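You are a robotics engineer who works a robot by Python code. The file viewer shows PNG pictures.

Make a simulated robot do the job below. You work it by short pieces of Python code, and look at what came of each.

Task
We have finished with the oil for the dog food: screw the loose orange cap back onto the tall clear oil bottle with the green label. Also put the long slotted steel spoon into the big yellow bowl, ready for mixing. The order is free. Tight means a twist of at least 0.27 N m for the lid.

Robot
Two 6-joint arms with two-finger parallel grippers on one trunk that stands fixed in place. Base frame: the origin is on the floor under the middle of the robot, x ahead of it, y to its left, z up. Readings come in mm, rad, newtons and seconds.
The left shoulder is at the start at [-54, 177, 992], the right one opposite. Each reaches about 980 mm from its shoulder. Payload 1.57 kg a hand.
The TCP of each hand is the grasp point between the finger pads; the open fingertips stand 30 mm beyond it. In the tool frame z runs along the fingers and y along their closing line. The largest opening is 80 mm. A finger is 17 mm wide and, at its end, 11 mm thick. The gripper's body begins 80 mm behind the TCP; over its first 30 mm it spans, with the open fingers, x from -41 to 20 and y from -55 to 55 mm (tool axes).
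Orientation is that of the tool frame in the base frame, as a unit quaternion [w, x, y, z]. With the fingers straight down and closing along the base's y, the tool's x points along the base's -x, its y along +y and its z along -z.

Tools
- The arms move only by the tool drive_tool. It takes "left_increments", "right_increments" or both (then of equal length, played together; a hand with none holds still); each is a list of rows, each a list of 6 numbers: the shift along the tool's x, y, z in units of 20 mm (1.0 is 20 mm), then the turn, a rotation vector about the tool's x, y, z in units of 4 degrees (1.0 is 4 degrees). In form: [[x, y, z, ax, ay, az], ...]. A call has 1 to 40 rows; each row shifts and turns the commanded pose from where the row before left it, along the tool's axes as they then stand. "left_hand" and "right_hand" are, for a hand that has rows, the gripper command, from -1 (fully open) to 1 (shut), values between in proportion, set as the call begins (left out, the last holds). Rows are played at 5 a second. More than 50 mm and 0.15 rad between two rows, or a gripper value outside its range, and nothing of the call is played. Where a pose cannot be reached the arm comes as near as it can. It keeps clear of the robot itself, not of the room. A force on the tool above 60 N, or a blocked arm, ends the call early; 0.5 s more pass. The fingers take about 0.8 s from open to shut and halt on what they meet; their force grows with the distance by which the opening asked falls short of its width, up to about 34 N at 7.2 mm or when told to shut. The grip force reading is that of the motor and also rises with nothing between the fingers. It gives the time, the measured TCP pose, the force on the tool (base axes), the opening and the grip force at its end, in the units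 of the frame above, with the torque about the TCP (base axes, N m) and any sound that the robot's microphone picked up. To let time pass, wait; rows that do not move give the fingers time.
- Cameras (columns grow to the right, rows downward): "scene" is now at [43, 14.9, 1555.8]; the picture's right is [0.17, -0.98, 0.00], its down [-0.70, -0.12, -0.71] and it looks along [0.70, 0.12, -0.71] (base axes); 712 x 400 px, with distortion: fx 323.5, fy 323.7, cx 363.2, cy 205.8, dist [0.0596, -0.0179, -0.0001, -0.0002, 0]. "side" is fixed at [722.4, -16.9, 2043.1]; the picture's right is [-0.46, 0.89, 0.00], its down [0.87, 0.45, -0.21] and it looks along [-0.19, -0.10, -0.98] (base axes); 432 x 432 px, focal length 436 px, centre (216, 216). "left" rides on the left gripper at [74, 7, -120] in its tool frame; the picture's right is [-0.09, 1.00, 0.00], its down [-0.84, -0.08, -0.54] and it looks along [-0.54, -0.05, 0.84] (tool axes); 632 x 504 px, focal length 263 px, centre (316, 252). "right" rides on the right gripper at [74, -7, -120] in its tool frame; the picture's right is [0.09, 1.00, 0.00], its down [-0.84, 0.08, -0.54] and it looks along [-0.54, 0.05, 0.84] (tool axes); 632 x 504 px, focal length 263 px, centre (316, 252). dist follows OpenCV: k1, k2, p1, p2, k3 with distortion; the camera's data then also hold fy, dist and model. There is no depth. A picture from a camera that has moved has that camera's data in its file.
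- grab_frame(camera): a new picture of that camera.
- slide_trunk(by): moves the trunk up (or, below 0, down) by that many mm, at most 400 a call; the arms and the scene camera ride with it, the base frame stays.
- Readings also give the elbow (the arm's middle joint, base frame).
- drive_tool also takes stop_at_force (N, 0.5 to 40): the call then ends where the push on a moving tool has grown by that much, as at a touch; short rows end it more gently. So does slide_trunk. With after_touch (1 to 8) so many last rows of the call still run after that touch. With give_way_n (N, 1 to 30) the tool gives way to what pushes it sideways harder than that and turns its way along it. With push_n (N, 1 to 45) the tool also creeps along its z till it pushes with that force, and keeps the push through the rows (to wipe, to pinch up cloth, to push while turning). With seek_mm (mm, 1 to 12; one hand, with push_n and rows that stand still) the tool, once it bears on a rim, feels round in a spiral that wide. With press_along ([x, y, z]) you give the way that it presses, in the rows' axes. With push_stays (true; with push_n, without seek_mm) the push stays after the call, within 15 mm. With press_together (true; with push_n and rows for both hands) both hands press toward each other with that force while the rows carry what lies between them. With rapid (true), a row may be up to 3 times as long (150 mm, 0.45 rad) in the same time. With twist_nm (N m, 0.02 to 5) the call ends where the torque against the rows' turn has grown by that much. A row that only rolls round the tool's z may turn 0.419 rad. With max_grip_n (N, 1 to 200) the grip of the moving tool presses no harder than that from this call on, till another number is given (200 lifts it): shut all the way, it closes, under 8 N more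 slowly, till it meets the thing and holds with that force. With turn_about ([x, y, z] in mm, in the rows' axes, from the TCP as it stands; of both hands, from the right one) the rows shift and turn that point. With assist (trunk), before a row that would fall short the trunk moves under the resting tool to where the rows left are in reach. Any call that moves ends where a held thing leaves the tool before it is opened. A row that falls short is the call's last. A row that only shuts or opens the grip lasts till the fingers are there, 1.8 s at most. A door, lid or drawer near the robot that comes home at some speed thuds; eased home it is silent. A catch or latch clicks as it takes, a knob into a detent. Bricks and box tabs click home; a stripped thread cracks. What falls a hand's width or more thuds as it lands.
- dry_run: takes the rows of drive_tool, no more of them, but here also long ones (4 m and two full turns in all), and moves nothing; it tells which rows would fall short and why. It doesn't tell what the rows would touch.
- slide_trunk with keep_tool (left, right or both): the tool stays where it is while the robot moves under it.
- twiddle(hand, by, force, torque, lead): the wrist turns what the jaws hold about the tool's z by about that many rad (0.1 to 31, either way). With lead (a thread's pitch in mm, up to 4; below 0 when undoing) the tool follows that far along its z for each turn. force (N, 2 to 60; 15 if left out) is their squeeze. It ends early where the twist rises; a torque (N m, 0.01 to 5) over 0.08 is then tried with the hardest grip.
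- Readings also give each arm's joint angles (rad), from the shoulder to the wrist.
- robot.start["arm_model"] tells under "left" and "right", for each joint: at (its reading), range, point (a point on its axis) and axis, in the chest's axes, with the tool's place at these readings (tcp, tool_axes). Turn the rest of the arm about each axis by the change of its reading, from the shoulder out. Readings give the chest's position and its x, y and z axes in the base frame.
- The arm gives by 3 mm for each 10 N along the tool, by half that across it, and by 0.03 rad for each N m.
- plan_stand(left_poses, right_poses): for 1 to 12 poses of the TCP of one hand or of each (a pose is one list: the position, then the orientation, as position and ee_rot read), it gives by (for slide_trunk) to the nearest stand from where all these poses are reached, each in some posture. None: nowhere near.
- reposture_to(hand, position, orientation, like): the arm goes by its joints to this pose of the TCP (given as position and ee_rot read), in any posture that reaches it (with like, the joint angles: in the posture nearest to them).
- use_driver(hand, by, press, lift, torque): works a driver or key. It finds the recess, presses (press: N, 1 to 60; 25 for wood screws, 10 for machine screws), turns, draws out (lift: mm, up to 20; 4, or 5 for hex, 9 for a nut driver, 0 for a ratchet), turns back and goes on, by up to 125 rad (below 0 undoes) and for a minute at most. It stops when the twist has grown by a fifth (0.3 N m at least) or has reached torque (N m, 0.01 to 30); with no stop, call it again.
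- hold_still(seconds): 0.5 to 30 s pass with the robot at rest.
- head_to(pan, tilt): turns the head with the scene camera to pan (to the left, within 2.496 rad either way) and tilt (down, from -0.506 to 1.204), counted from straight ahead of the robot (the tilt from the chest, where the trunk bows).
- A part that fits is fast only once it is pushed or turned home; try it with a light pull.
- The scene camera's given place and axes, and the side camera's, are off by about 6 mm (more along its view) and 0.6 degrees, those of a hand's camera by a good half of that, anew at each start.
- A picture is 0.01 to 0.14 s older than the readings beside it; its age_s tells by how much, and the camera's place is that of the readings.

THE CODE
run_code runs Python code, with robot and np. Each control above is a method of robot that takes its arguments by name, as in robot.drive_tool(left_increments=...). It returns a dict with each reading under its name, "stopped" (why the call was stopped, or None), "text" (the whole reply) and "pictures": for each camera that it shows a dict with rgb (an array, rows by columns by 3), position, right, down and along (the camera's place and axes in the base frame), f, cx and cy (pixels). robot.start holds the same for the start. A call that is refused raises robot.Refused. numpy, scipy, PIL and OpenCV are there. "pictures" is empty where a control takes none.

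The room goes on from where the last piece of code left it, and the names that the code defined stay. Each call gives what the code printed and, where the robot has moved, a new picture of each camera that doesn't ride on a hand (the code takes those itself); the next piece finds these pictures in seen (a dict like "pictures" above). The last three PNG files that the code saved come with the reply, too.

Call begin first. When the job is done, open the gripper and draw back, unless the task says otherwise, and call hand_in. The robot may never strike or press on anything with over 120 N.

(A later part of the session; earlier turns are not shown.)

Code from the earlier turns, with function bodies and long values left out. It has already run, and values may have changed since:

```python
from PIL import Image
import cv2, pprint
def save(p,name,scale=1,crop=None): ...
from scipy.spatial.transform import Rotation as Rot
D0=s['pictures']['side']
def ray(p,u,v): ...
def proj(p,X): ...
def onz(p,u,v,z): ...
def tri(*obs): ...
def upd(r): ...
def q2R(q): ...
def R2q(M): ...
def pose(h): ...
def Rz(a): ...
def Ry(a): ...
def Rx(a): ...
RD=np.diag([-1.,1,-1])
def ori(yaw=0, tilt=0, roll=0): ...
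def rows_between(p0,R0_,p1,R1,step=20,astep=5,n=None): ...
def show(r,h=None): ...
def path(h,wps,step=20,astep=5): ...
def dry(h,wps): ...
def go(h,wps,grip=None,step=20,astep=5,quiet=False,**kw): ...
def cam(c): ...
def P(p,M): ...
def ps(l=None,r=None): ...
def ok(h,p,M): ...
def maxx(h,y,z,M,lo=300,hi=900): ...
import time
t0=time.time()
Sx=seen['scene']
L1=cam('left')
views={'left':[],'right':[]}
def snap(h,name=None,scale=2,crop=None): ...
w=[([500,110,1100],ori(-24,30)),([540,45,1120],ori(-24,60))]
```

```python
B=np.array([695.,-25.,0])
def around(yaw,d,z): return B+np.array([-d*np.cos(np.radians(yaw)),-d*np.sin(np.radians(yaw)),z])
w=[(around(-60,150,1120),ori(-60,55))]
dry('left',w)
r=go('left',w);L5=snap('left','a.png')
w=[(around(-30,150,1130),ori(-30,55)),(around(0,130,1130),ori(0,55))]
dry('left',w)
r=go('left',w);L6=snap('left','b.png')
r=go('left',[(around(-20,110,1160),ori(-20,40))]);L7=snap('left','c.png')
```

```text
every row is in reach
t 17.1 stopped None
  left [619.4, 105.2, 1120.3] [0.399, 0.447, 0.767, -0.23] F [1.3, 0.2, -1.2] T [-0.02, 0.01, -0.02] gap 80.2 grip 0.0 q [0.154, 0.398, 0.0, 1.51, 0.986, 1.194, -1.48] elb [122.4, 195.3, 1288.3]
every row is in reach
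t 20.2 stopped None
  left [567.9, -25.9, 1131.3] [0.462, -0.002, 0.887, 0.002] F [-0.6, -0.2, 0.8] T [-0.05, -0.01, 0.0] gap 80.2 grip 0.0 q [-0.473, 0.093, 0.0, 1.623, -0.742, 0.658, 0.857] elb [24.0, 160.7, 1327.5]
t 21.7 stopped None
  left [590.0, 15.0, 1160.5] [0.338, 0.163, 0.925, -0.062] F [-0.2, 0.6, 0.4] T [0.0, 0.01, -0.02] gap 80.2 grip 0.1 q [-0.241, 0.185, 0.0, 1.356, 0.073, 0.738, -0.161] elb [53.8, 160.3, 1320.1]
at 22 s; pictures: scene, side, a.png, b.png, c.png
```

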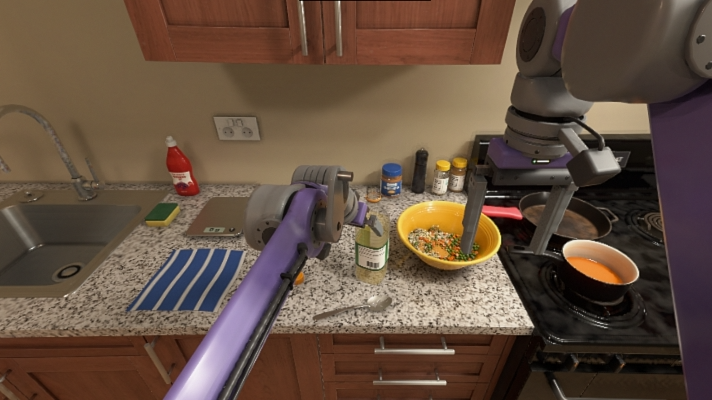

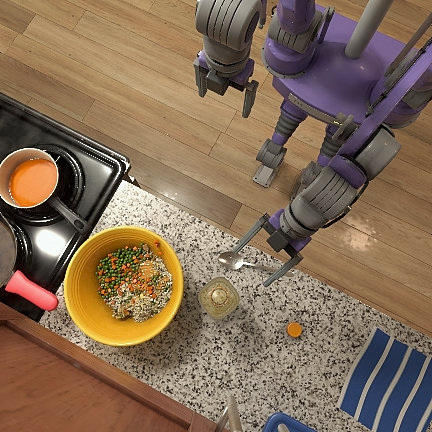

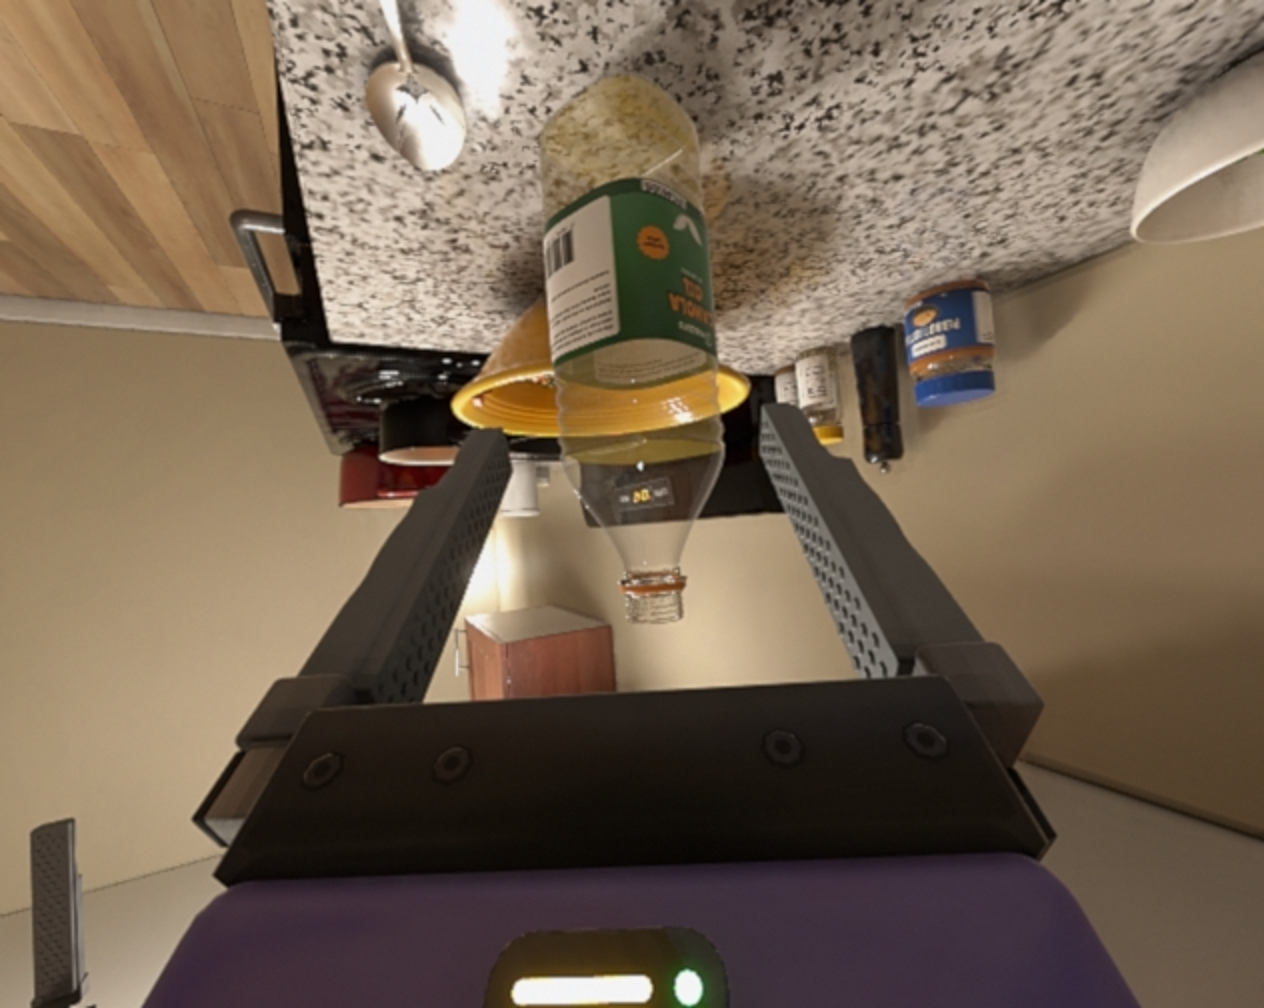

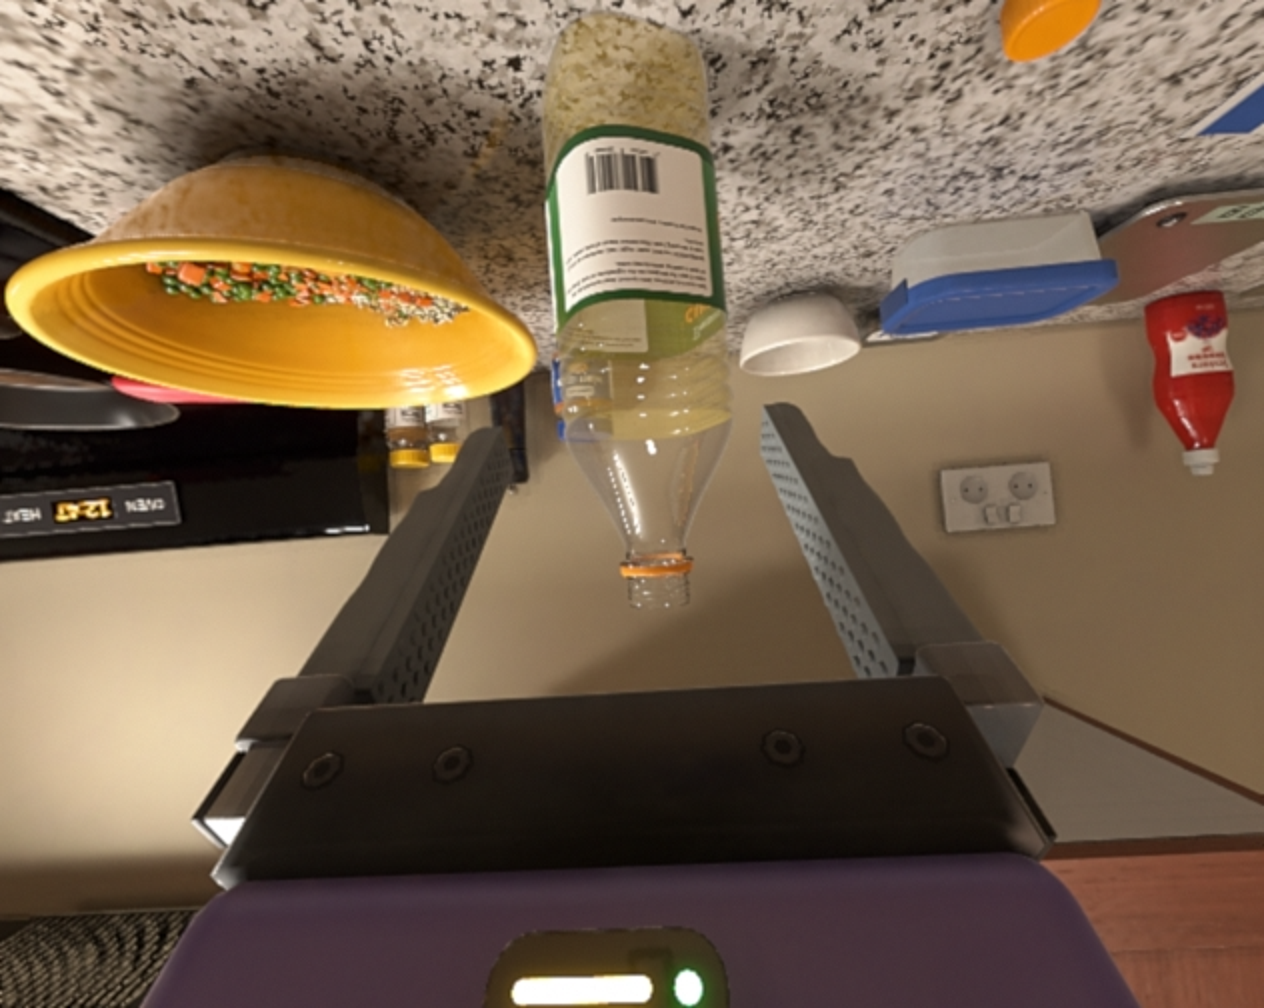

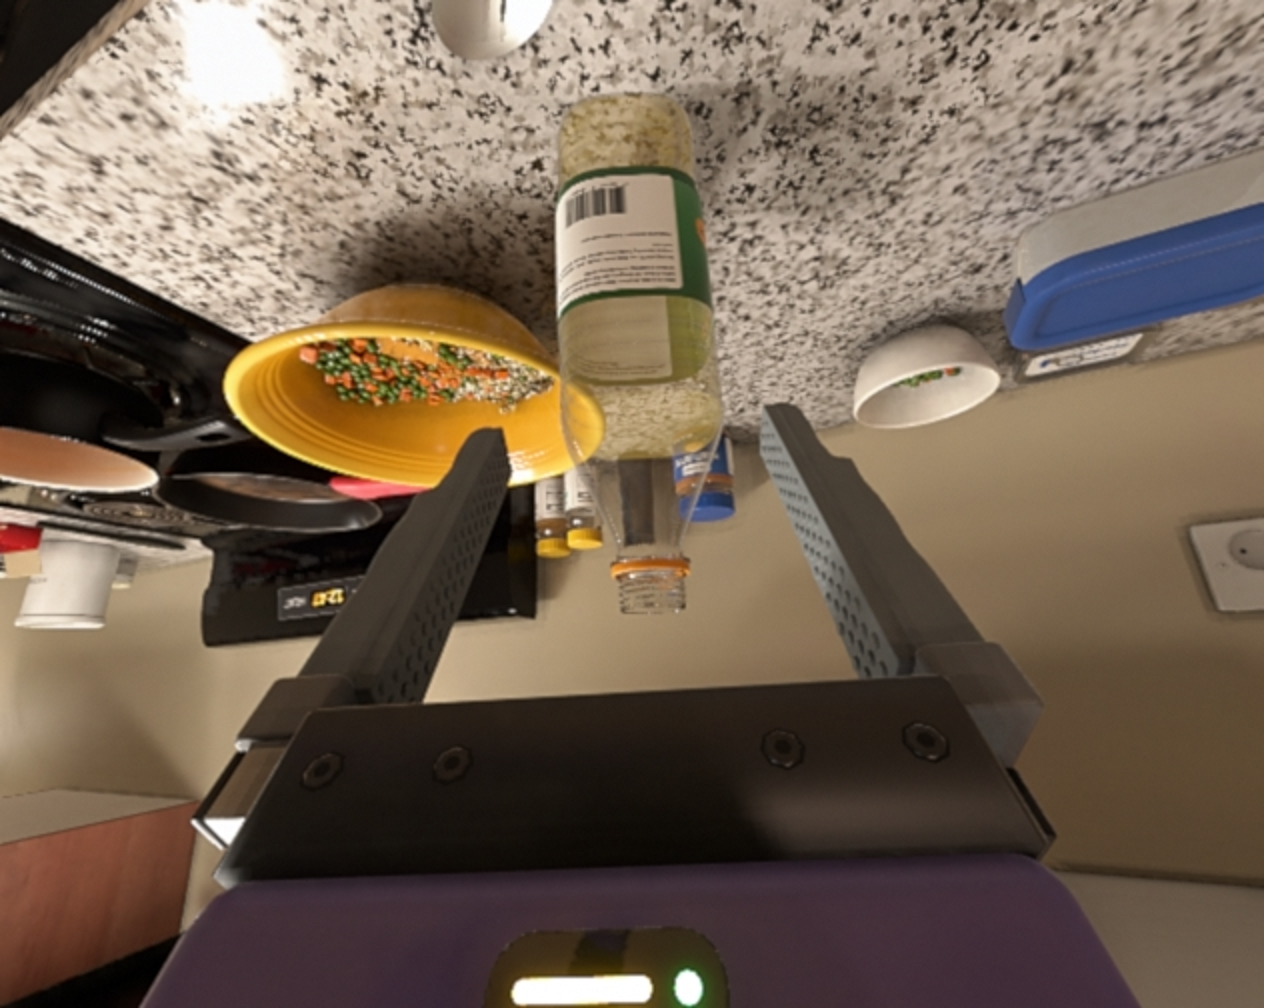

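```python
from scipy.optimize import least_squares
def corr(p,x):
    q=dict(p);M=np.array([p['right'],p['down'],p['along']]).T
    U,_,Vt=np.linalg.svd(M);M=U@Vt
    q['position']=np.array(p['position'])+M@x[:3]
    M2=M@Rot.from_rotvec(np.radians(x[3:6])).as_matrix()
    q['right'],q['down'],q['along']=M2.T
    return q
X0,X1,Y0,Y1=500,950,-400,450
def ortho(p,z,res=0.8,box=None):
    x0,x1,y0,y1=box or (X0,X1,Y0,Y1)
    xs=np.arange(x1,x0,-res);ys=np.arange(y1,y0,-res)
    G=np.stack(np.meshgrid(xs,ys,indexing='ij'),-1).reshape(-1,2);G=np.c_[G,np.full(len(G),z)]
    uv=proj(p,G).reshape(len(xs),len(ys),2).astype(np.float32)
    dep=((G-p['position'])@p['along']).reshape(len(xs),len(ys))
    uv[dep<20]=-10
    im=cv2.remap(np.asarray(p['rgb']),uv[...,0]-0.5,uv[...,1]-0.5,cv2.INTER_CUBIC)
    return im,uv,xs,ys
def fmask():
    m=np.full((504,632),255,np.uint8)
    cv2.fillPoly(m,[np.array([(225,205),(265,205),(225,335),(415,335),(370,195),(410,195),(530,330),(540,504),(60,504),(110,335)])],0)
    return m
def matches(vs,z,cal):
    O=[]
    for p in vs:
        im,uv,xs,ys=ortho(corr(p,cal),z)
        m=cv2.remap(fmask(),uv[...,0],uv[...,1],cv2.INTER_NEAREST)
        m=cv2.erode(m,np.ones((41,41),np.uint8))
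        O.append((cv2.cvtColor(im,cv2.COLOR_RGB2GRAY),uv,m))
    out=[];H=18;S=12
    for i in range(len(vs)):
        for j in range(i+1,len(vs)):
            a,ua,ma=O[i];b,ub,mb=O[j]
            for r_ in range(H+S+1,a.shape[0]-H-S-1,30):
                for c_ in range(H+S+1,a.shape[1]-H-S-1,30):
                    if not(ma[r_,c_] and mb[r_,c_]):continue
                    T=a[r_-H:r_+H+1,c_-H:c_+H+1]
                    if T.std()<18:continue
                    res=cv2.matchTemplate(b[r_-H-S:r_+H+S+1,c_-H-S:c_+H+S+1],T,cv2.TM_CCOEFF_NORMED)
                    k=np.unravel_index(res.argmax(),res.shape)
                    if res[k]<0.8 or min(k)==0 or max(k)==2*S:continue
                    f=lambda l,m,n:0.5*(l-n)/(l-2*m+n)
                    dr=k[0]-S+f(res[k[0]-1,k[1]],res[k],res[k[0]+1,k[1]]);dc=k[1]-S+f(res[k[0],k[1]-1],res[k],res[k[0],k[1]+1])
                    from scipy.ndimage import map_coordinates as mc
                    u2=[mc(ub[...,t],[[r_+dr],[c_+dc]],order=1)[0] for t in(0,1)]
                    out.append((i,j,*ua[r_,c_],*u2))
    return np.array(out)
def onzv(p,uv,z):
    d=np.array(p['along'])+np.outer((uv[:,0]-p['cx'])/p['f'],p['right'])+np.outer((uv[:,1]-p['cy'])/p['f'],p['down'])
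    return p['position']+d*((z-p['position'][2])/d[:,2])[:,None]
def calib(vs,z0=908,cal0=np.zeros(6),fixz=False):
    Mt=matches(vs,z0,cal0);print(len(Mt),'matches')
    prs=sorted(set((int(a),int(b)) for a,b in Mt[:,:2]));print({p:int(((Mt[:,0]==p[0])&(Mt[:,1]==p[1])).sum()) for p in prs})
    n=len(vs)
    def f(x):
        e=x[7:].reshape(n,6)
        cs=[corr(p,x[:6]+e[i]) for i,p in enumerate(vs)];out=[]
        for i,j in prs:
            m=Mt[(Mt[:,0]==i)&(Mt[:,1]==j)]
            out.append(((proj(cs[j],onzv(cs[i],m[:,2:4],x[6]))-m[:,4:6])/0.4).ravel())
        out.append(x[:3]/4);out.append(x[3:6]/0.4);out.append((e[:,:3]/0.1).ravel());out.append((e[:,3:]/0.02).ravel())
        if fixz: out.append([(x[6]-z0)/0.1])
        return np.concatenate(out)
    sol=least_squares(f,np.r_[cal0,z0,np.zeros(6*n)],loss='soft_l1')
    sd=np.sqrt(np.diag(np.linalg.inv(sol.jac.T@sol.jac)))
    print('cal',sol.x[:7].round(2),'sd',sd[:7].round(2),'med res px',np.median(abs(sol.fun))*0.4)
    print(sol.x[7:].reshape(n,6).round(2))
    return sol.x[:6],sol.x[6]
calL,ZC=calib(views['left'])
calL,ZC=calib(views['left'],ZC,calL)
```

```text
1194 matches
{(0, 1): 55, (0, 2): 32, (0, 3): 64, (0, 4): 56, (0, 5): 40, (0, 6): 69, (1, 2): 46, (1, 3): 44, (1, 4): 35, (1, 5): 39, (1, 6): 39, (2, 3): 33, (2, 4): 15, (2, 5): 37, (2, 6): 40, (3, 4): 104, (3, 5): 78, (3, 6): 155, (4, 5): 28, (4, 6): 88, (5, 6): 97}
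cal [ 8.0000e-01  1.4100e+00 -1.6500e+00 -1.2000e-01 -2.1000e-01 -1.4000e-01
  9.1074e+02] sd [0.41 0.27 0.3  0.03 0.04 0.03 0.41] med res px 0.04529374222093452
[[-0.03 -0.41  0.03  0.12 -0.05 -0.01]
 [-0.51  0.69  0.27 -0.12  0.03 -0.  ]
 [ 0.05 -0.01 -1.7  -0.04 -0.02  0.06]
 [ 0.2   0.21 -0.18  0.02  0.03 -0.06]
 [ 0.06  0.35  0.2  -0.03 -0.    0.02]
 [ 0.02 -0.84  0.08  0.05 -0.02  0.09]
 [-0.18 -0.14 -0.17  0.    0.03 -0.12]]
1210 matches
{(0, 1): 55, (0, 2): 31, (0, 3): 70, (0, 4): 56, (0, 5): 44, (0, 6): 74, (1, 2): 43, (1, 3): 46, (1, 4): 32, (1, 5): 40, (1, 6): 40, (2, 3): 33, (2, 4): 15, (2, 5): 36, (2, 6): 39, (3, 4): 109, (3, 5): 81, (3, 6): 155, (4, 5): 28, (4, 6): 89, (5, 6): 94}
cal [ 8.5000e-01  1.4400e+00 -1.6400e+00 -1.1000e-01 -2.1000e-01 -1.4000e-01
  9.1073e+02] sd [0.41 0.26 0.29 0.04 0.04 0.03 0.4 ] med res px 0.043673616829067896
[[-0.03 -0.45  0.03  0.11 -0.04 -0.02]
 [-0.47  0.65  0.27 -0.13  0.03 -0.  ]
 [ 0.05 -0.01 -1.74 -0.03 -0.02  0.06]
 [ 0.21  0.21 -0.16  0.02  0.03 -0.06]
 [ 0.07  0.3   0.19 -0.03 -0.    0.02]
 [ 0.03 -0.84  0.07  0.05 -0.02  0.09]
 [-0.2  -0.13 -0.17  0.    0.04 -0.12]]
at 22 s; pictures: none, as the robot has not moved
```

```python
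def calib2(vs,cal0s,z0,fixz=False):
    # vs: list of (hand,view); returns corrected views
    pre=[corr(p,cal0s[h]) for h,p in vs]
    Mt=matches(pre,z0,np.zeros(6));n=len(vs)
    prs=sorted(set((int(a),int(b)) for a,b in Mt[:,:2]));print(len(Mt),'matches',[int(((Mt[:,0]==i)|(Mt[:,1]==i)).sum()) for i in range(n)])
    sel={p:Mt[(Mt[:,0]==p[0])&(Mt[:,1]==p[1])][:60] for p in prs}
    def cams(x):
        e=x[13:].reshape(n,6)
        return [corr(p,(x[:6] if h=='left' else x[6:12])+e[i]) for i,(h,p) in enumerate(vs)]
    def f(x):
        e=x[13:].reshape(n,6);cs=cams(x);out=[]
        for (i,j),m in sel.items(): out.append(((proj(cs[j],onzv(cs[i],m[:,2:4],x[12]))-m[:,4:6])/0.2).ravel())
        for o in(0,6): out+= [x[o:o+3]/3,x[o+3:o+6]/0.35]
        out+=[(e[:,:3]/0.7).ravel(),(e[:,3:]/0.08).ravel(),[(x[12]-z0)/(0.1 if fixz else 10)]]
        return np.concatenate(out)
    sol=least_squares(f,np.r_[cal0s['left'],cal0s['right'],z0,np.zeros(6*n)],loss='soft_l1',x_scale='jac',max_nfev=40)
    np.set_printoptions(suppress=True,precision=2,linewidth=160)
    print('L',sol.x[:6],'R',sol.x[6:12],'z',sol.x[12]);print(sol.x[13:].reshape(n,6))
    return {'left':sol.x[:6],'right':sol.x[6:12]},sol.x[12],cams(sol.x)
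CAL,ZC,CV=calib2([('left',p) for p in views['left']],{'left':calL,'right':np.zeros(6)},ZC)
from PIL import ImageDraw
def zoom(p,c,half=25,sc=10,marks=()):
    x0,y0=int(c[0])-half,int(c[1])-half
    im=Image.fromarray(np.asarray(p['rgb'])).crop((x0,y0,x0+2*half,y0+2*half)).resize((2*half*sc,2*half*sc),Image.BICUBIC)
    d=ImageDraw.Draw(im)
    for pts,col in marks:
        for u,v in np.atleast_2d(proj(p,pts)):
            a,b=(u-x0)*sc,(v-y0)*sc;d.ellipse((a-1,b-1,a+1,b+1),fill=col)
    d.text((2,2),f'{x0},{y0} x{sc}',fill='blue')
    return im
def sheet(ims,name,cols=2):
    w=max(i.width for i in ims);h=max(i.height for i in ims);rows=(len(ims)+cols-1)//cols
    S=Image.new('RGB',(w*cols,h*rows))
    for k,i in enumerate(ims):S.paste(i,(k%cols*w,k//cols*h))
    S.save(name)
def circ(c,r,z=None,n=48):
    a=np.linspace(0,2*np.pi,n,endpoint=False);return np.c_[c[0]+r*np.cos(a),c[1]+r*np.sin(a),np.full(n,c[2] if z is None else z)]
X,e=tri((CV[3],653.5/2,557/2),(CV[4],653/2,583/2),(CV[5],656.5/2,567/2),(CV[6],651/2,570/2));print(X,e)
sheet([zoom(CV[i],proj(CV[i],X+[0,0,8]),marks=[(circ(X,17.5),'blue')]) for i in(3,4,5,6)],'a.png')
```

```text
1213 matches [331, 259, 198, 494, 330, 323, 491]
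L [ 0.39  1.   -1.67 -0.12 -0.2  -0.13] R [-0.  0. -0. -0.  0. -0.] z 910.4044327763555
[[ 0.05 -0.64  0.3   0.08 -0.04 -0.03]
 [-0.49  0.76  0.5  -0.12  0.05 -0.01]
 [ 0.28  0.08 -1.61 -0.05 -0.05  0.06]
 [ 0.25  0.39 -0.19  0.03  0.02 -0.05]
 [ 0.23  0.73  0.4   0.02 -0.02  0.02]
 [ 0.04 -0.81  0.01  0.06 -0.02  0.11]
 [-0.44 -0.46 -0.33 -0.06  0.06 -0.09]]
[ 692.9  -22.7 1163.7] [0.2, 0.6, 0.4, 0.4]
at 22 s; pictures: a.png
```

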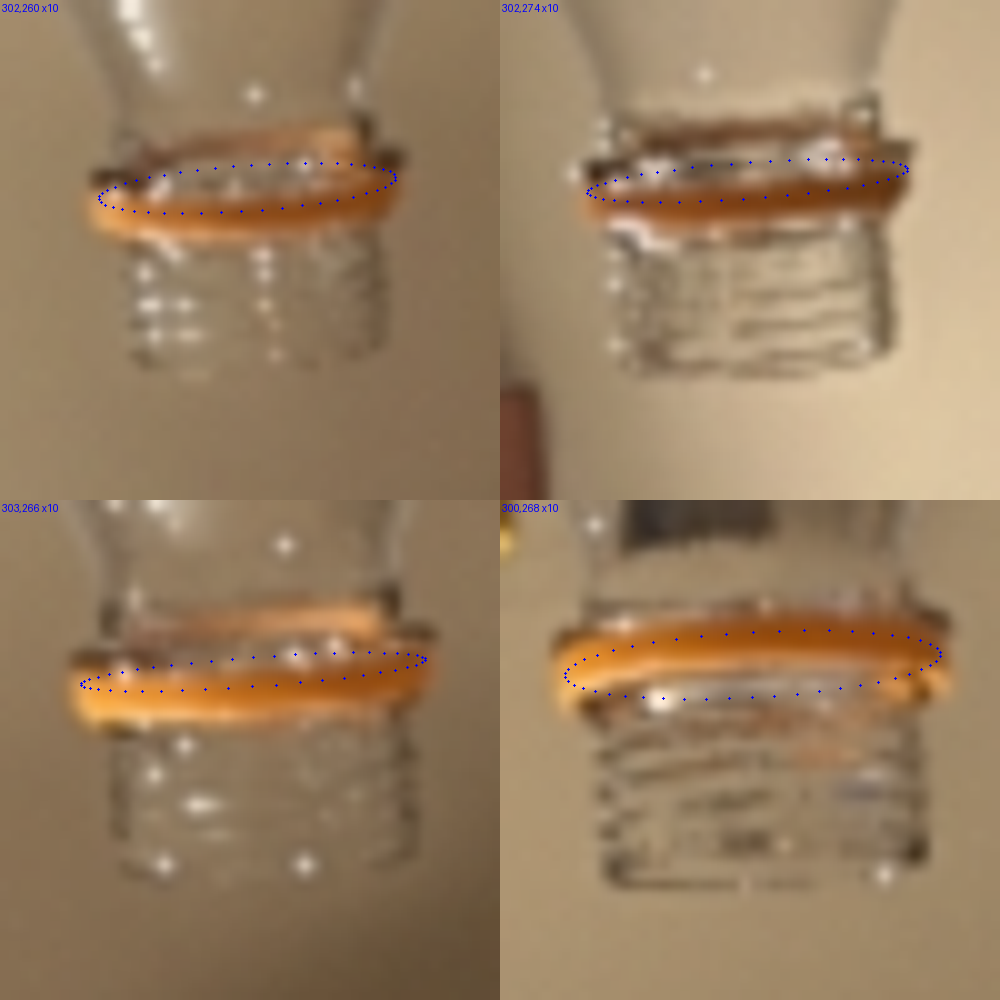

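```python
NB=np.array([692.9,-22.7,0])
def rsq(c,w,rc,ang,z,n=10):
    pts=[]
    for k in range(4):
        a0=np.radians(90*k);cc=(w/2-rc)*np.sqrt(2)*np.array([np.cos(a0+np.pi/4),np.sin(a0+np.pi/4)])
        arc=[cc+rc*np.array([np.cos(a0+t),np.sin(a0+t)]) for t in np.linspace(0,np.pi/2,n)]
        c2=(w/2-rc)*np.sqrt(2)*np.array([np.cos(a0+3*np.pi/4),np.sin(a0+3*np.pi/4)])
        nx=c2+rc*np.array([np.cos(a0+np.pi/2),np.sin(a0+np.pi/2)])
        pts+=arc+[arc[-1]+(nx-arc[-1])*t for t in np.linspace(0,1,6)[1:-1]]
    pts=np.array(pts);pts=np.c_[pts,np.zeros(len(pts))]@Rz(ang).T
    return pts+[c[0],c[1],z]
mk=[(rsq(NB,78,22,-24,z),col) for z,col in((915,'red'),(965,'red'),(1040,'red'),(1095,'red'))]
sheet([zoom(CV[i],(318,125),half=125,sc=4,marks=mk).crop((250,0,750,1000)) for i in(3,4,5,6)],'a.png',cols=4)
sheet([zoom(D0,(219,298),half=30,sc=14)],'b.png',cols=1)
```

```text
at 22 s; pictures: a.png, b.png
```

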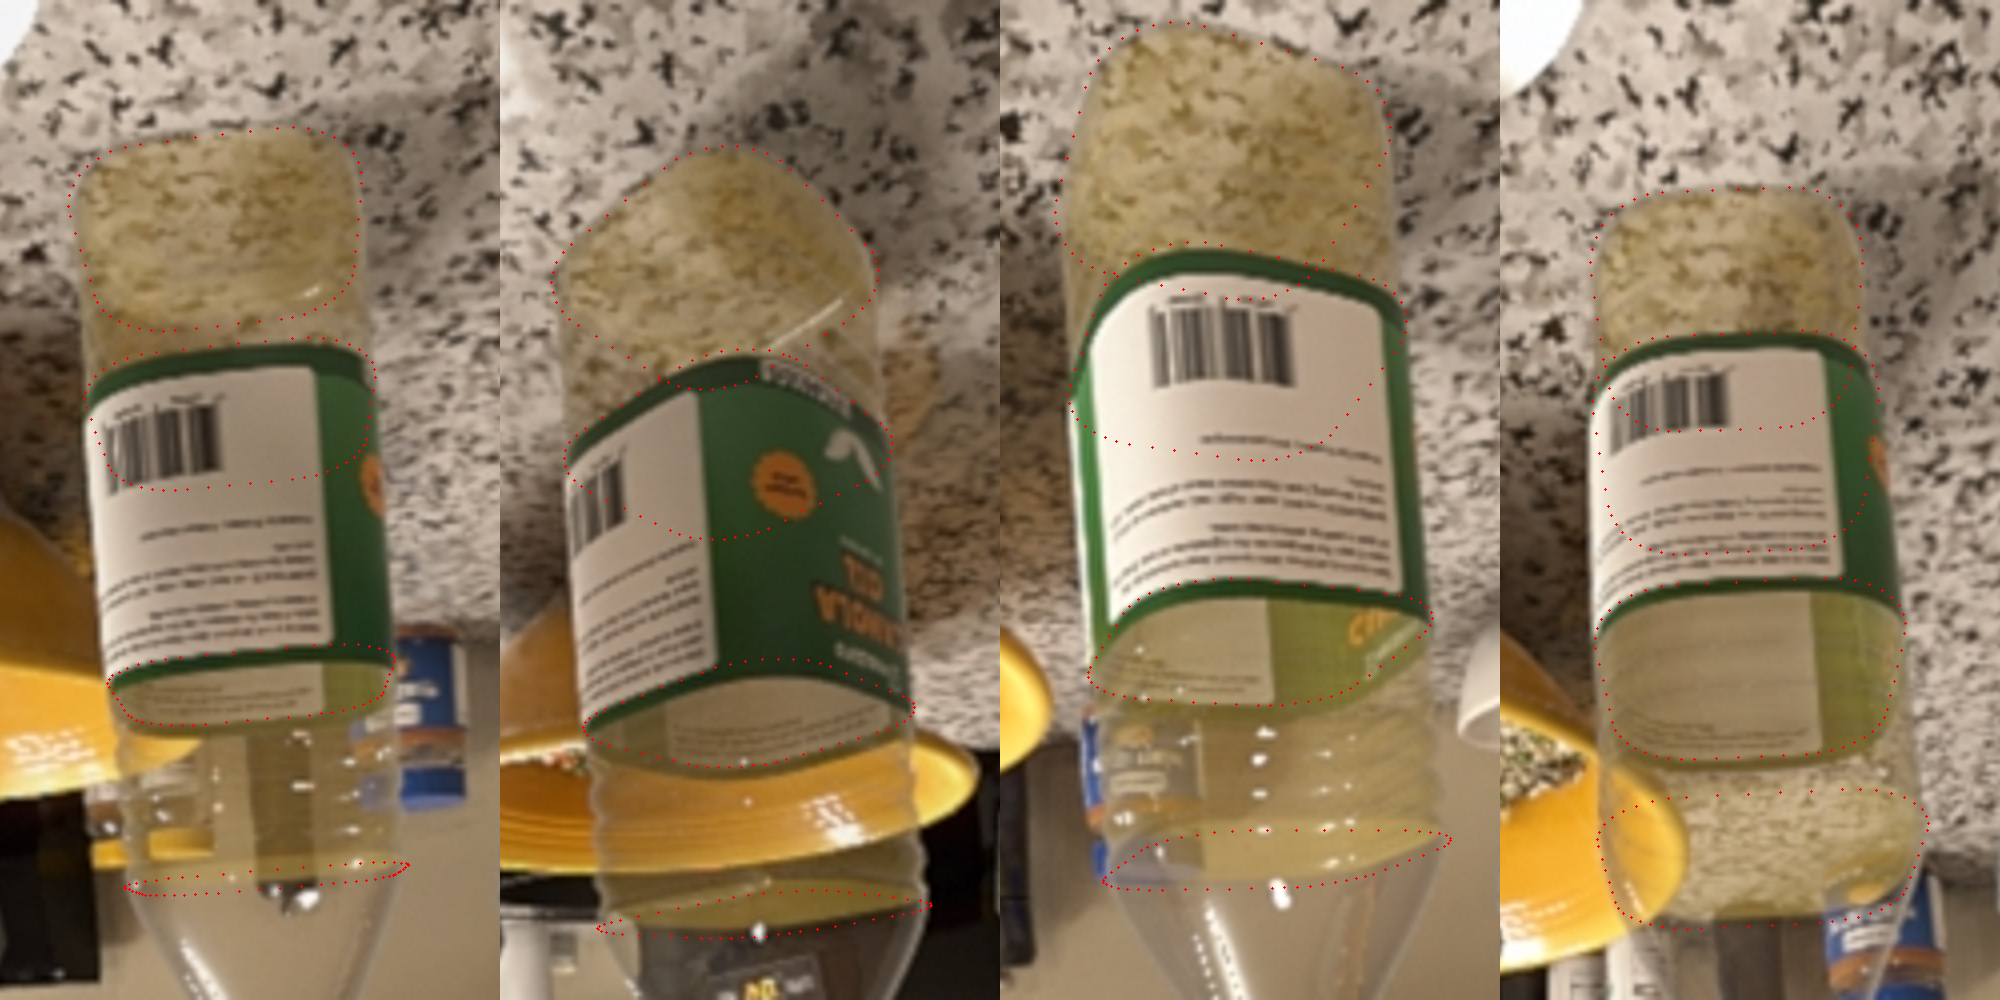

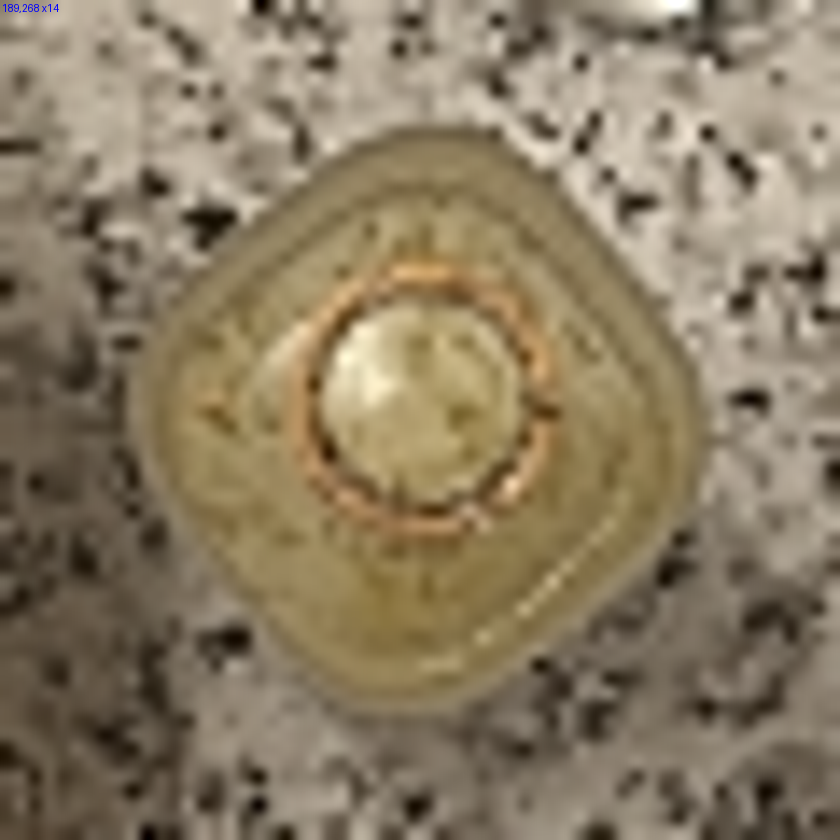

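```python
w=[([500,120,1180],ori(-10,40)),([400,420,1200],ori(20,30))]
dry('left',w);r=go('left',w)
w=[([400,-190,1220],ori(0,10)),([560,-215,1180],ori(0,20))]
dry('right',w);r=go('right',w);snap('right','a.png')
w=[([560,-120,1150],ori(-30,20))]
dry('right',w);r=go('right',w);snap('right','b.png')
w=[([550,-20,1100],ori(-40,15)),([555,30,1020],ori(-75,25))]
dry('right',w);r=go('right',w);snap('right','c.png');
```

```text
every row is in reach
t 26.6 stopped None
  left [400.3, 418.5, 1199.0] [0.257, -0.168, 0.951, 0.045] F [0.3, -0.4, -0.5] T [-0.04, -0.02, 0.0] gap 80.2 grip 0.0 q [0.614, -0.131, 0.0, 1.237, 0.248, 0.951, -0.332] elb [-41.7, 150.9, 1335.5]
every row is in reach
t 29.9 stopped None
  right [559.7, -216.9, 1181.2] [0.172, -0.002, 0.985, -0.002] F [-0.5, 0.6, 0.5] T [0.0, 0.0, -0.01] gap 79.8 grip 0.0 q [0.08, 0.278, 0.0, 1.122, 0.038, 1.084, -0.093] elb [86.4, -185.4, 1307.0]
every row is in reach
t 31.7 stopped None
  right [560.8, -118.1, 1149.7] [0.169, 0.257, 0.951, -0.042] F [0.1, 0.2, -0.4] T [-0.01, 0.01, 0.01] gap 79.8 grip 0.0 q [-0.19, 0.312, 0.0, 1.211, -0.267, 1.169, 0.785] elb [94.2, -156.6, 1302.8]
every row is in reach
t 34.9 stopped None
  right [555.3, 28.4, 1018.4] [0.173, 0.594, 0.775, -0.133] F [-0.4, -0.5, -0.6] T [-0.01, 0.0, 0.01] gap 79.8 grip 0.1 q [-0.496, 0.648, 0.0, 1.471, -0.497, 1.559, 1.838] elb [168.8, -77.6, 1236.7]
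at 35 s; pictures: scene, side, a.png, b.png, c.png
```

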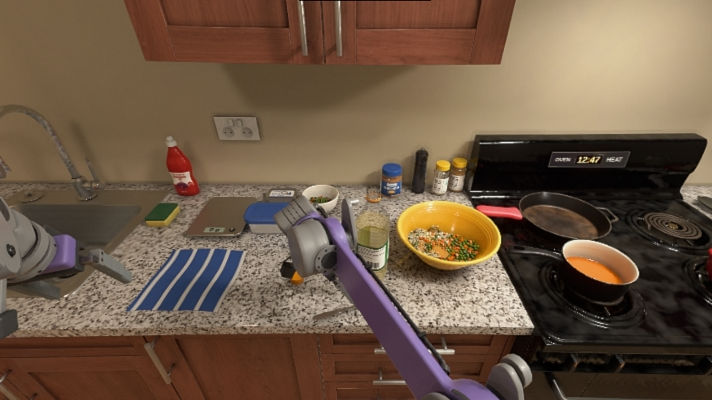

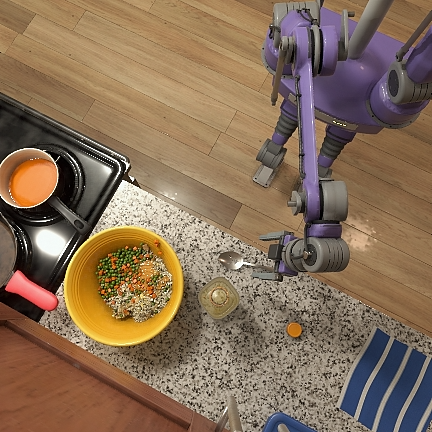

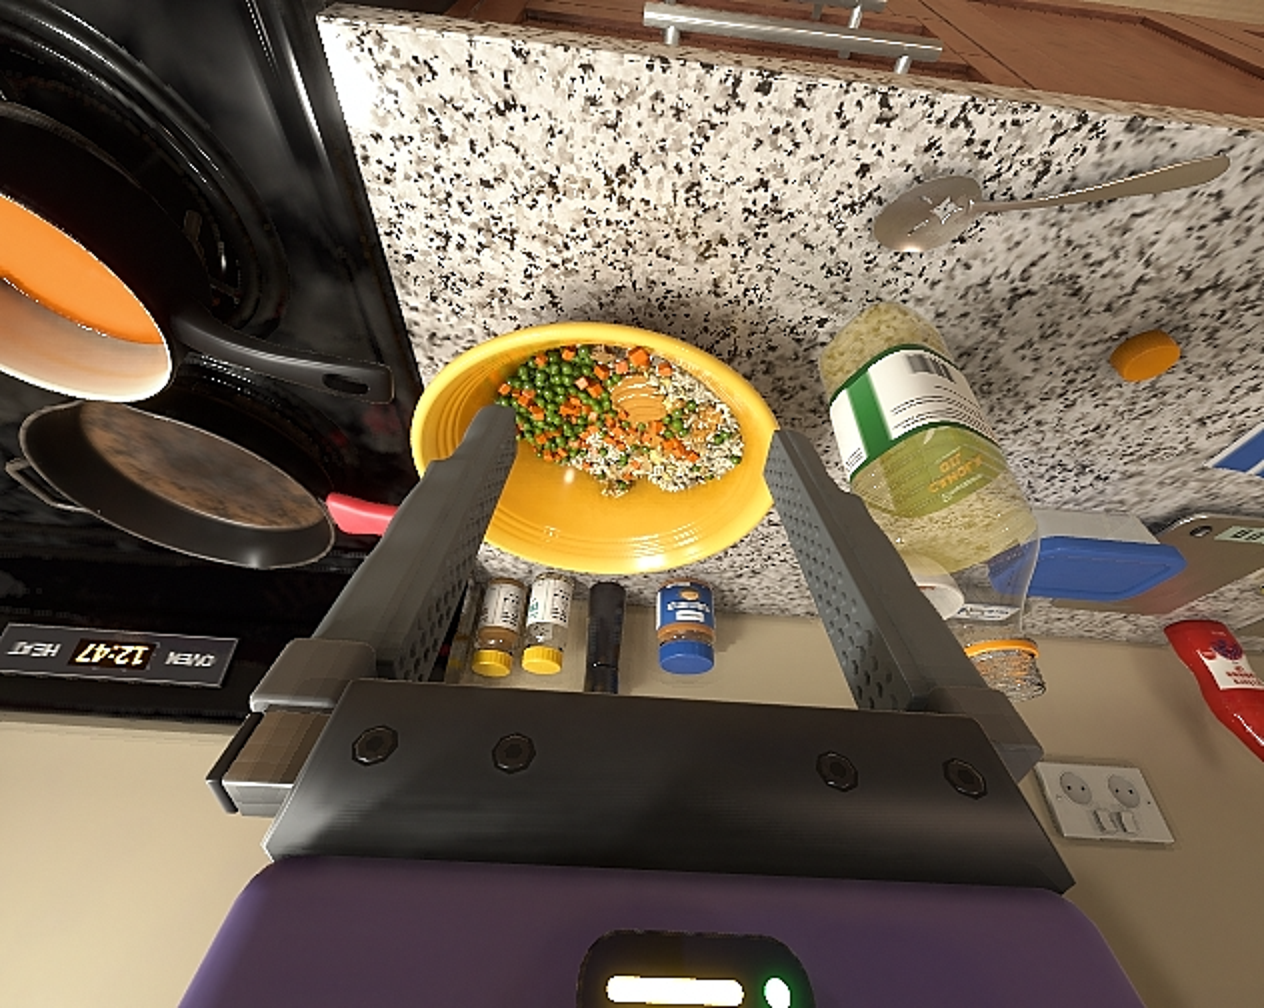

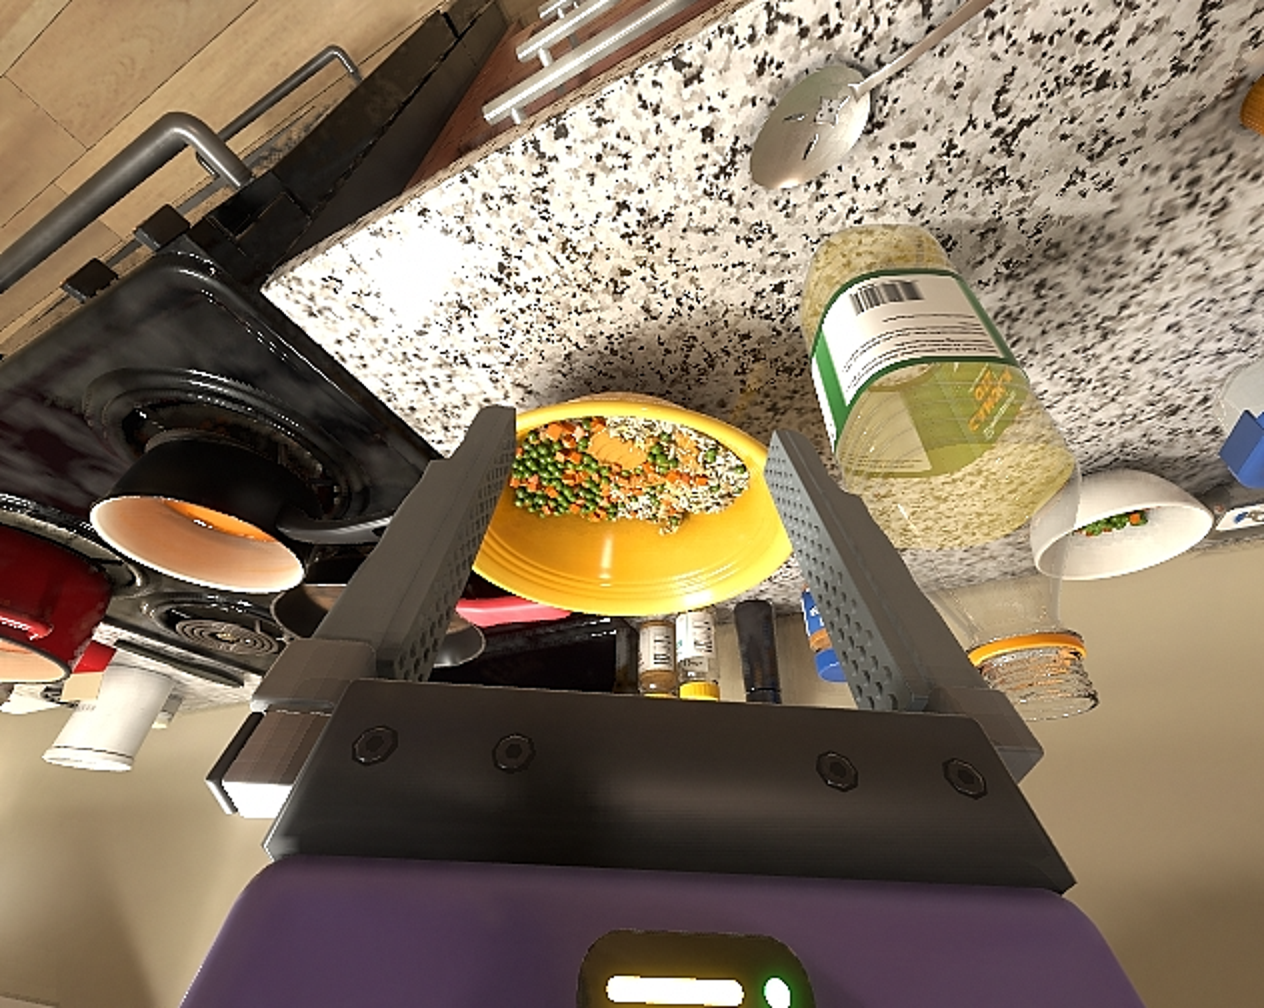

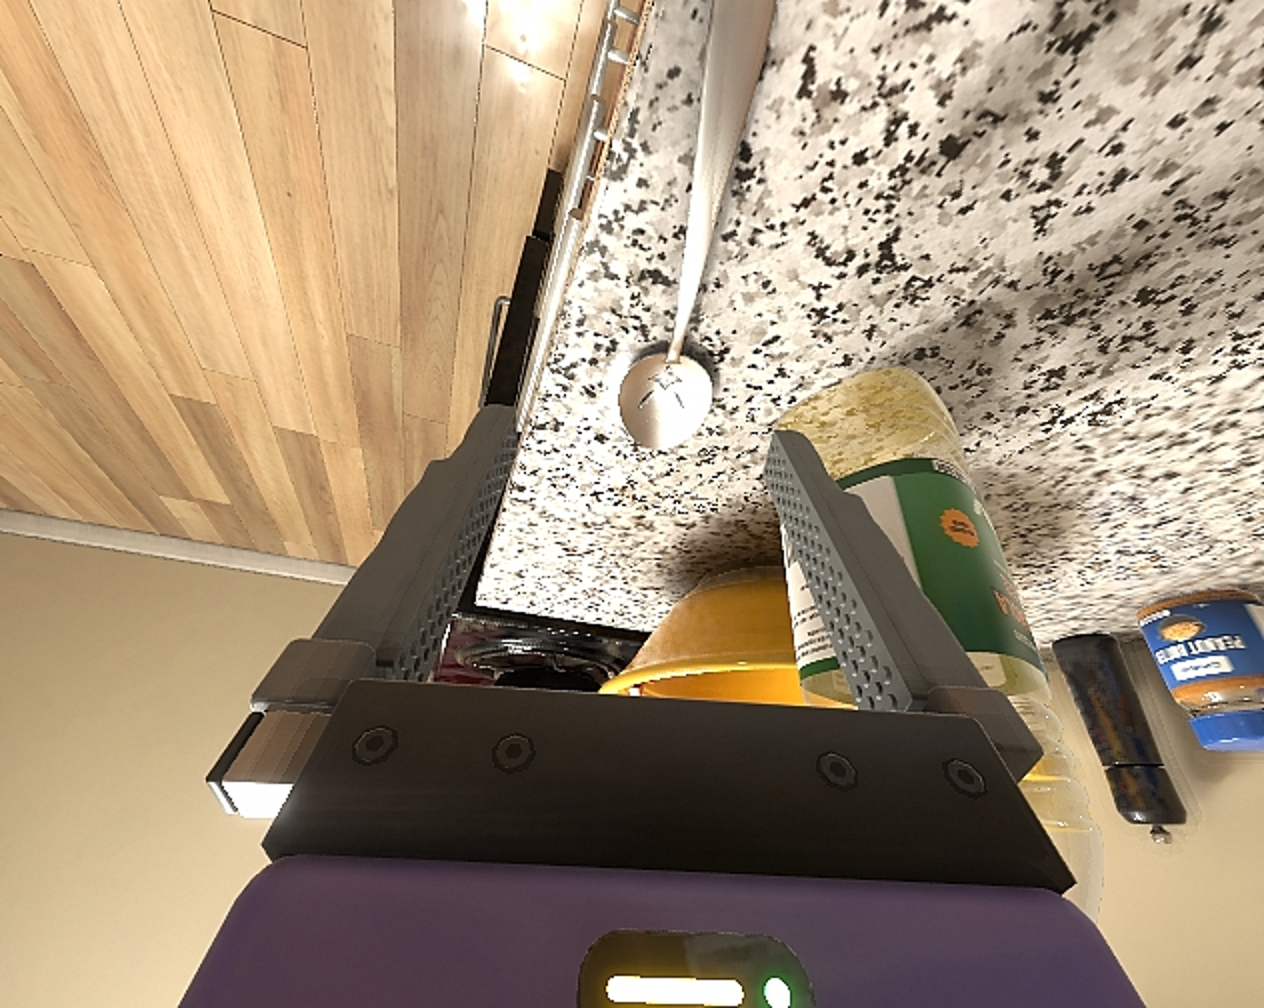

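```python
allv=[('left',p) for p in views['left']]+[('right',p) for p in views['right']]
CAL,ZC,CV=calib2(allv,CAL,ZC)
CAL,ZC,CV=calib2(allv,CAL,ZC)
h2=lambda i,u,v:(CV[i],u/2,v/2)
he,e=tri(h2(0,626,400),h2(1,858,348),h2(2,676,342),h2(7,1230,161));print('handle end',he,e)
nk,e=tri(h2(1,551,454),h2(2,544,544),h2(7,980,208),h2(8,863,87),h2(9,674,356));print('neck',nk,e)
tp,e=tri(h2(7,877,238),h2(8,765,184),h2(9,657,450),h2(4,446,169));print('tip',tp,e)
# centreline height from view 1 and 7 on the vertical plane through the handle
dS=(nk-he)*[1,1,0];dS/=np.linalg.norm(dS);nS=np.array([-dS[1],dS[0],0]);print('yaw',np.degrees(np.arctan2(dS[1],dS[0])))
def onplane(p,u,v,o_,n_):
    o,d=ray(p,u,v);return o+d*((o_-o)@n_)/(d@n_)
for u,v in((580,447),(620,436),(660,421),(700,406),(750,387),(800,369),(830,357)):
    X=onplane(*h2(1,u,v),he,nS);print(X.round(1),round((X-he)@dS))
# rim
obs=[(7,412,425),(7,595,322),(7,640,574),(7,520,556),(7,740,545),(7,470,352),(7,735,372),(8,640,615),(8,520,594),(8,760,584),(5,6,295),(5,537,350),(5,350,408),(5,150,385),(6,223,385),(6,400,483),(3,263,362),(3,450,402),(4,452,408),(4,751,385)]
def f(x):
    out=[]
    for i,u,v in obs:
        C=proj(CV[i],circ(x[:3],x[3],n=1500));out.append(np.linalg.norm(C-[u/2,v/2],axis=1).min())
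    return out
so=least_squares(f,[720,-215,1030,135],diff_step=1e-3);print('rim',so.x,np.array(so.fun))
print('pb',tri(h2(7,640,400),h2(8,617,450),(D0,50+388/4,200+283/4)))
print('carrot',tri(h2(7,638,356),h2(5,192,272),h2(6,308,355)))
print('far food',tri(h2(7,615,492),h2(8,672,528),h2(6,505,408)))
```

```text
2326 matches [466, 404, 279, 651, 403, 484, 707, 465, 437, 356]
L [ 0.09  1.01 -1.61 -0.13 -0.22 -0.12] R [-1.95 -0.8  -1.57 -0.4  -0.14 -0.15] z 910.9136673596987
[[ 0.02 -0.71  0.44  0.09 -0.05 -0.02]
 [-0.37  0.68  0.34 -0.1   0.06 -0.  ]
 [ 0.22  0.24 -1.45 -0.06 -0.05  0.07]
 [ 0.25  0.39 -0.12  0.03  0.02 -0.06]
 [-0.06  0.79  0.82  0.02 -0.02  0.02]
 [ 0.29 -0.86 -0.19  0.06 -0.02  0.09]
 [-0.4  -0.67 -0.41 -0.06  0.05 -0.1 ]
 [-1.15  0.54 -0.11  0.03  0.03 -0.05]
 [ 0.61 -0.62  0.31 -0.   -0.01  0.01]
 [ 0.05 -0.01 -0.27 -0.04 -0.02  0.03]]
2340 matches [466, 406, 273, 650, 399, 483, 709, 480, 428, 386]
L [ 0.11  1.01 -1.61 -0.13 -0.22 -0.12] R [-1.93 -0.85 -1.64 -0.42 -0.15 -0.15] z 910.9225355938806
[[ 0.02 -0.71  0.43  0.09 -0.04 -0.02]
 [-0.36  0.72  0.34 -0.1   0.05 -0.  ]
 [ 0.22  0.24 -1.47 -0.06 -0.05  0.07]
 [ 0.29  0.38 -0.14  0.03  0.02 -0.07]
 [-0.04  0.79  0.79  0.02 -0.02  0.02]
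 [ 0.23 -0.85 -0.14  0.06 -0.02  0.09]
 [-0.4  -0.7  -0.43 -0.07  0.06 -0.1 ]
 [-1.1   0.6  -0.14  0.04  0.02 -0.05]
 [ 0.65 -0.73  0.29 -0.02 -0.02  0.01]
 [ 0.03  0.01 -0.22 -0.04 -0.01  0.03]]
handle end [545.9 121.3 911.6] [1.5, 0.6, 0.3, 2.4]
neck [580.9 -11.4 917.1] [3.0, 1.6, 1.7, 0.4, 0.7]
tip [600.9 -67.1 923.9] [1.3, 1.0, 4.6, 3.3]
yaw -75.2245624980976
[578.   -0.3 919.5] 126
[573.   18.5 921.9] 106
[568.3  36.5 920.2] 88
[563.6  54.2 918.5] 69
[557.8  76.  916.2] 47
[552.3  97.1 914.9] 25
[548.9 109.8 913. ] 12
rim [ 763.45 -231.22 1015.72  139.76] [0.25 1.69 0.25 0.59 1.27 0.03 0.55 0.34 0.91 0.15 0.33 1.46 0.39 1.35 0.35 0.31 0.48 0.23 0.45 1.1 ]
pb (array([ 713.5, -209.8,  973.2]), [2.1, 1.0, 1.6])
carrot (array([ 641.1, -214.7, 1017.4]), [0.6, 0.4, 0.6])
far food (array([ 836.3, -218.2,  964.4]), [1.1, 2.2, 1.4])
at 35 s; pictures: none, as the robot has not moved
```

```python
RS=ori(-75.2,40)
tipS=he*[1,1,0]+dS*95+[0,0,918]
gS=tipS-30*RS[:,2];print(gS)
w=[(gS+[0,0,60],RS),(gS+[0,0,18],RS)]
dry('right',w);r=go('right',w,grip=0.1,step=12)
p=snap('right')
pc=corr(p,CAL['right'])
sheet([zoom(pc,(316,170),half=165,sc=3,marks=[([he+dS*s_+[0,0,zz] for s_,zz in((47,4.6),(69,7),(88,8.6),(106,10),(126,8))],'red')])],'a.png',1)
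```

```text
[565.2   48.09 940.98]
every row is in reach
t 36.6 stopped None
  right [565.8, 50.8, 960.7] [0.272, 0.574, 0.743, -0.21] F [0.1, -0.4, -0.1] T [0.0, 0.02, 0.02] gap 36.6 grip 0.1 q [-0.579, 0.817, 0.0, 1.628, -0.74, 1.686, 1.901] elb [187.9, -41.5, 1196.6]
at 37 s; pictures: scene, side, a.png
```

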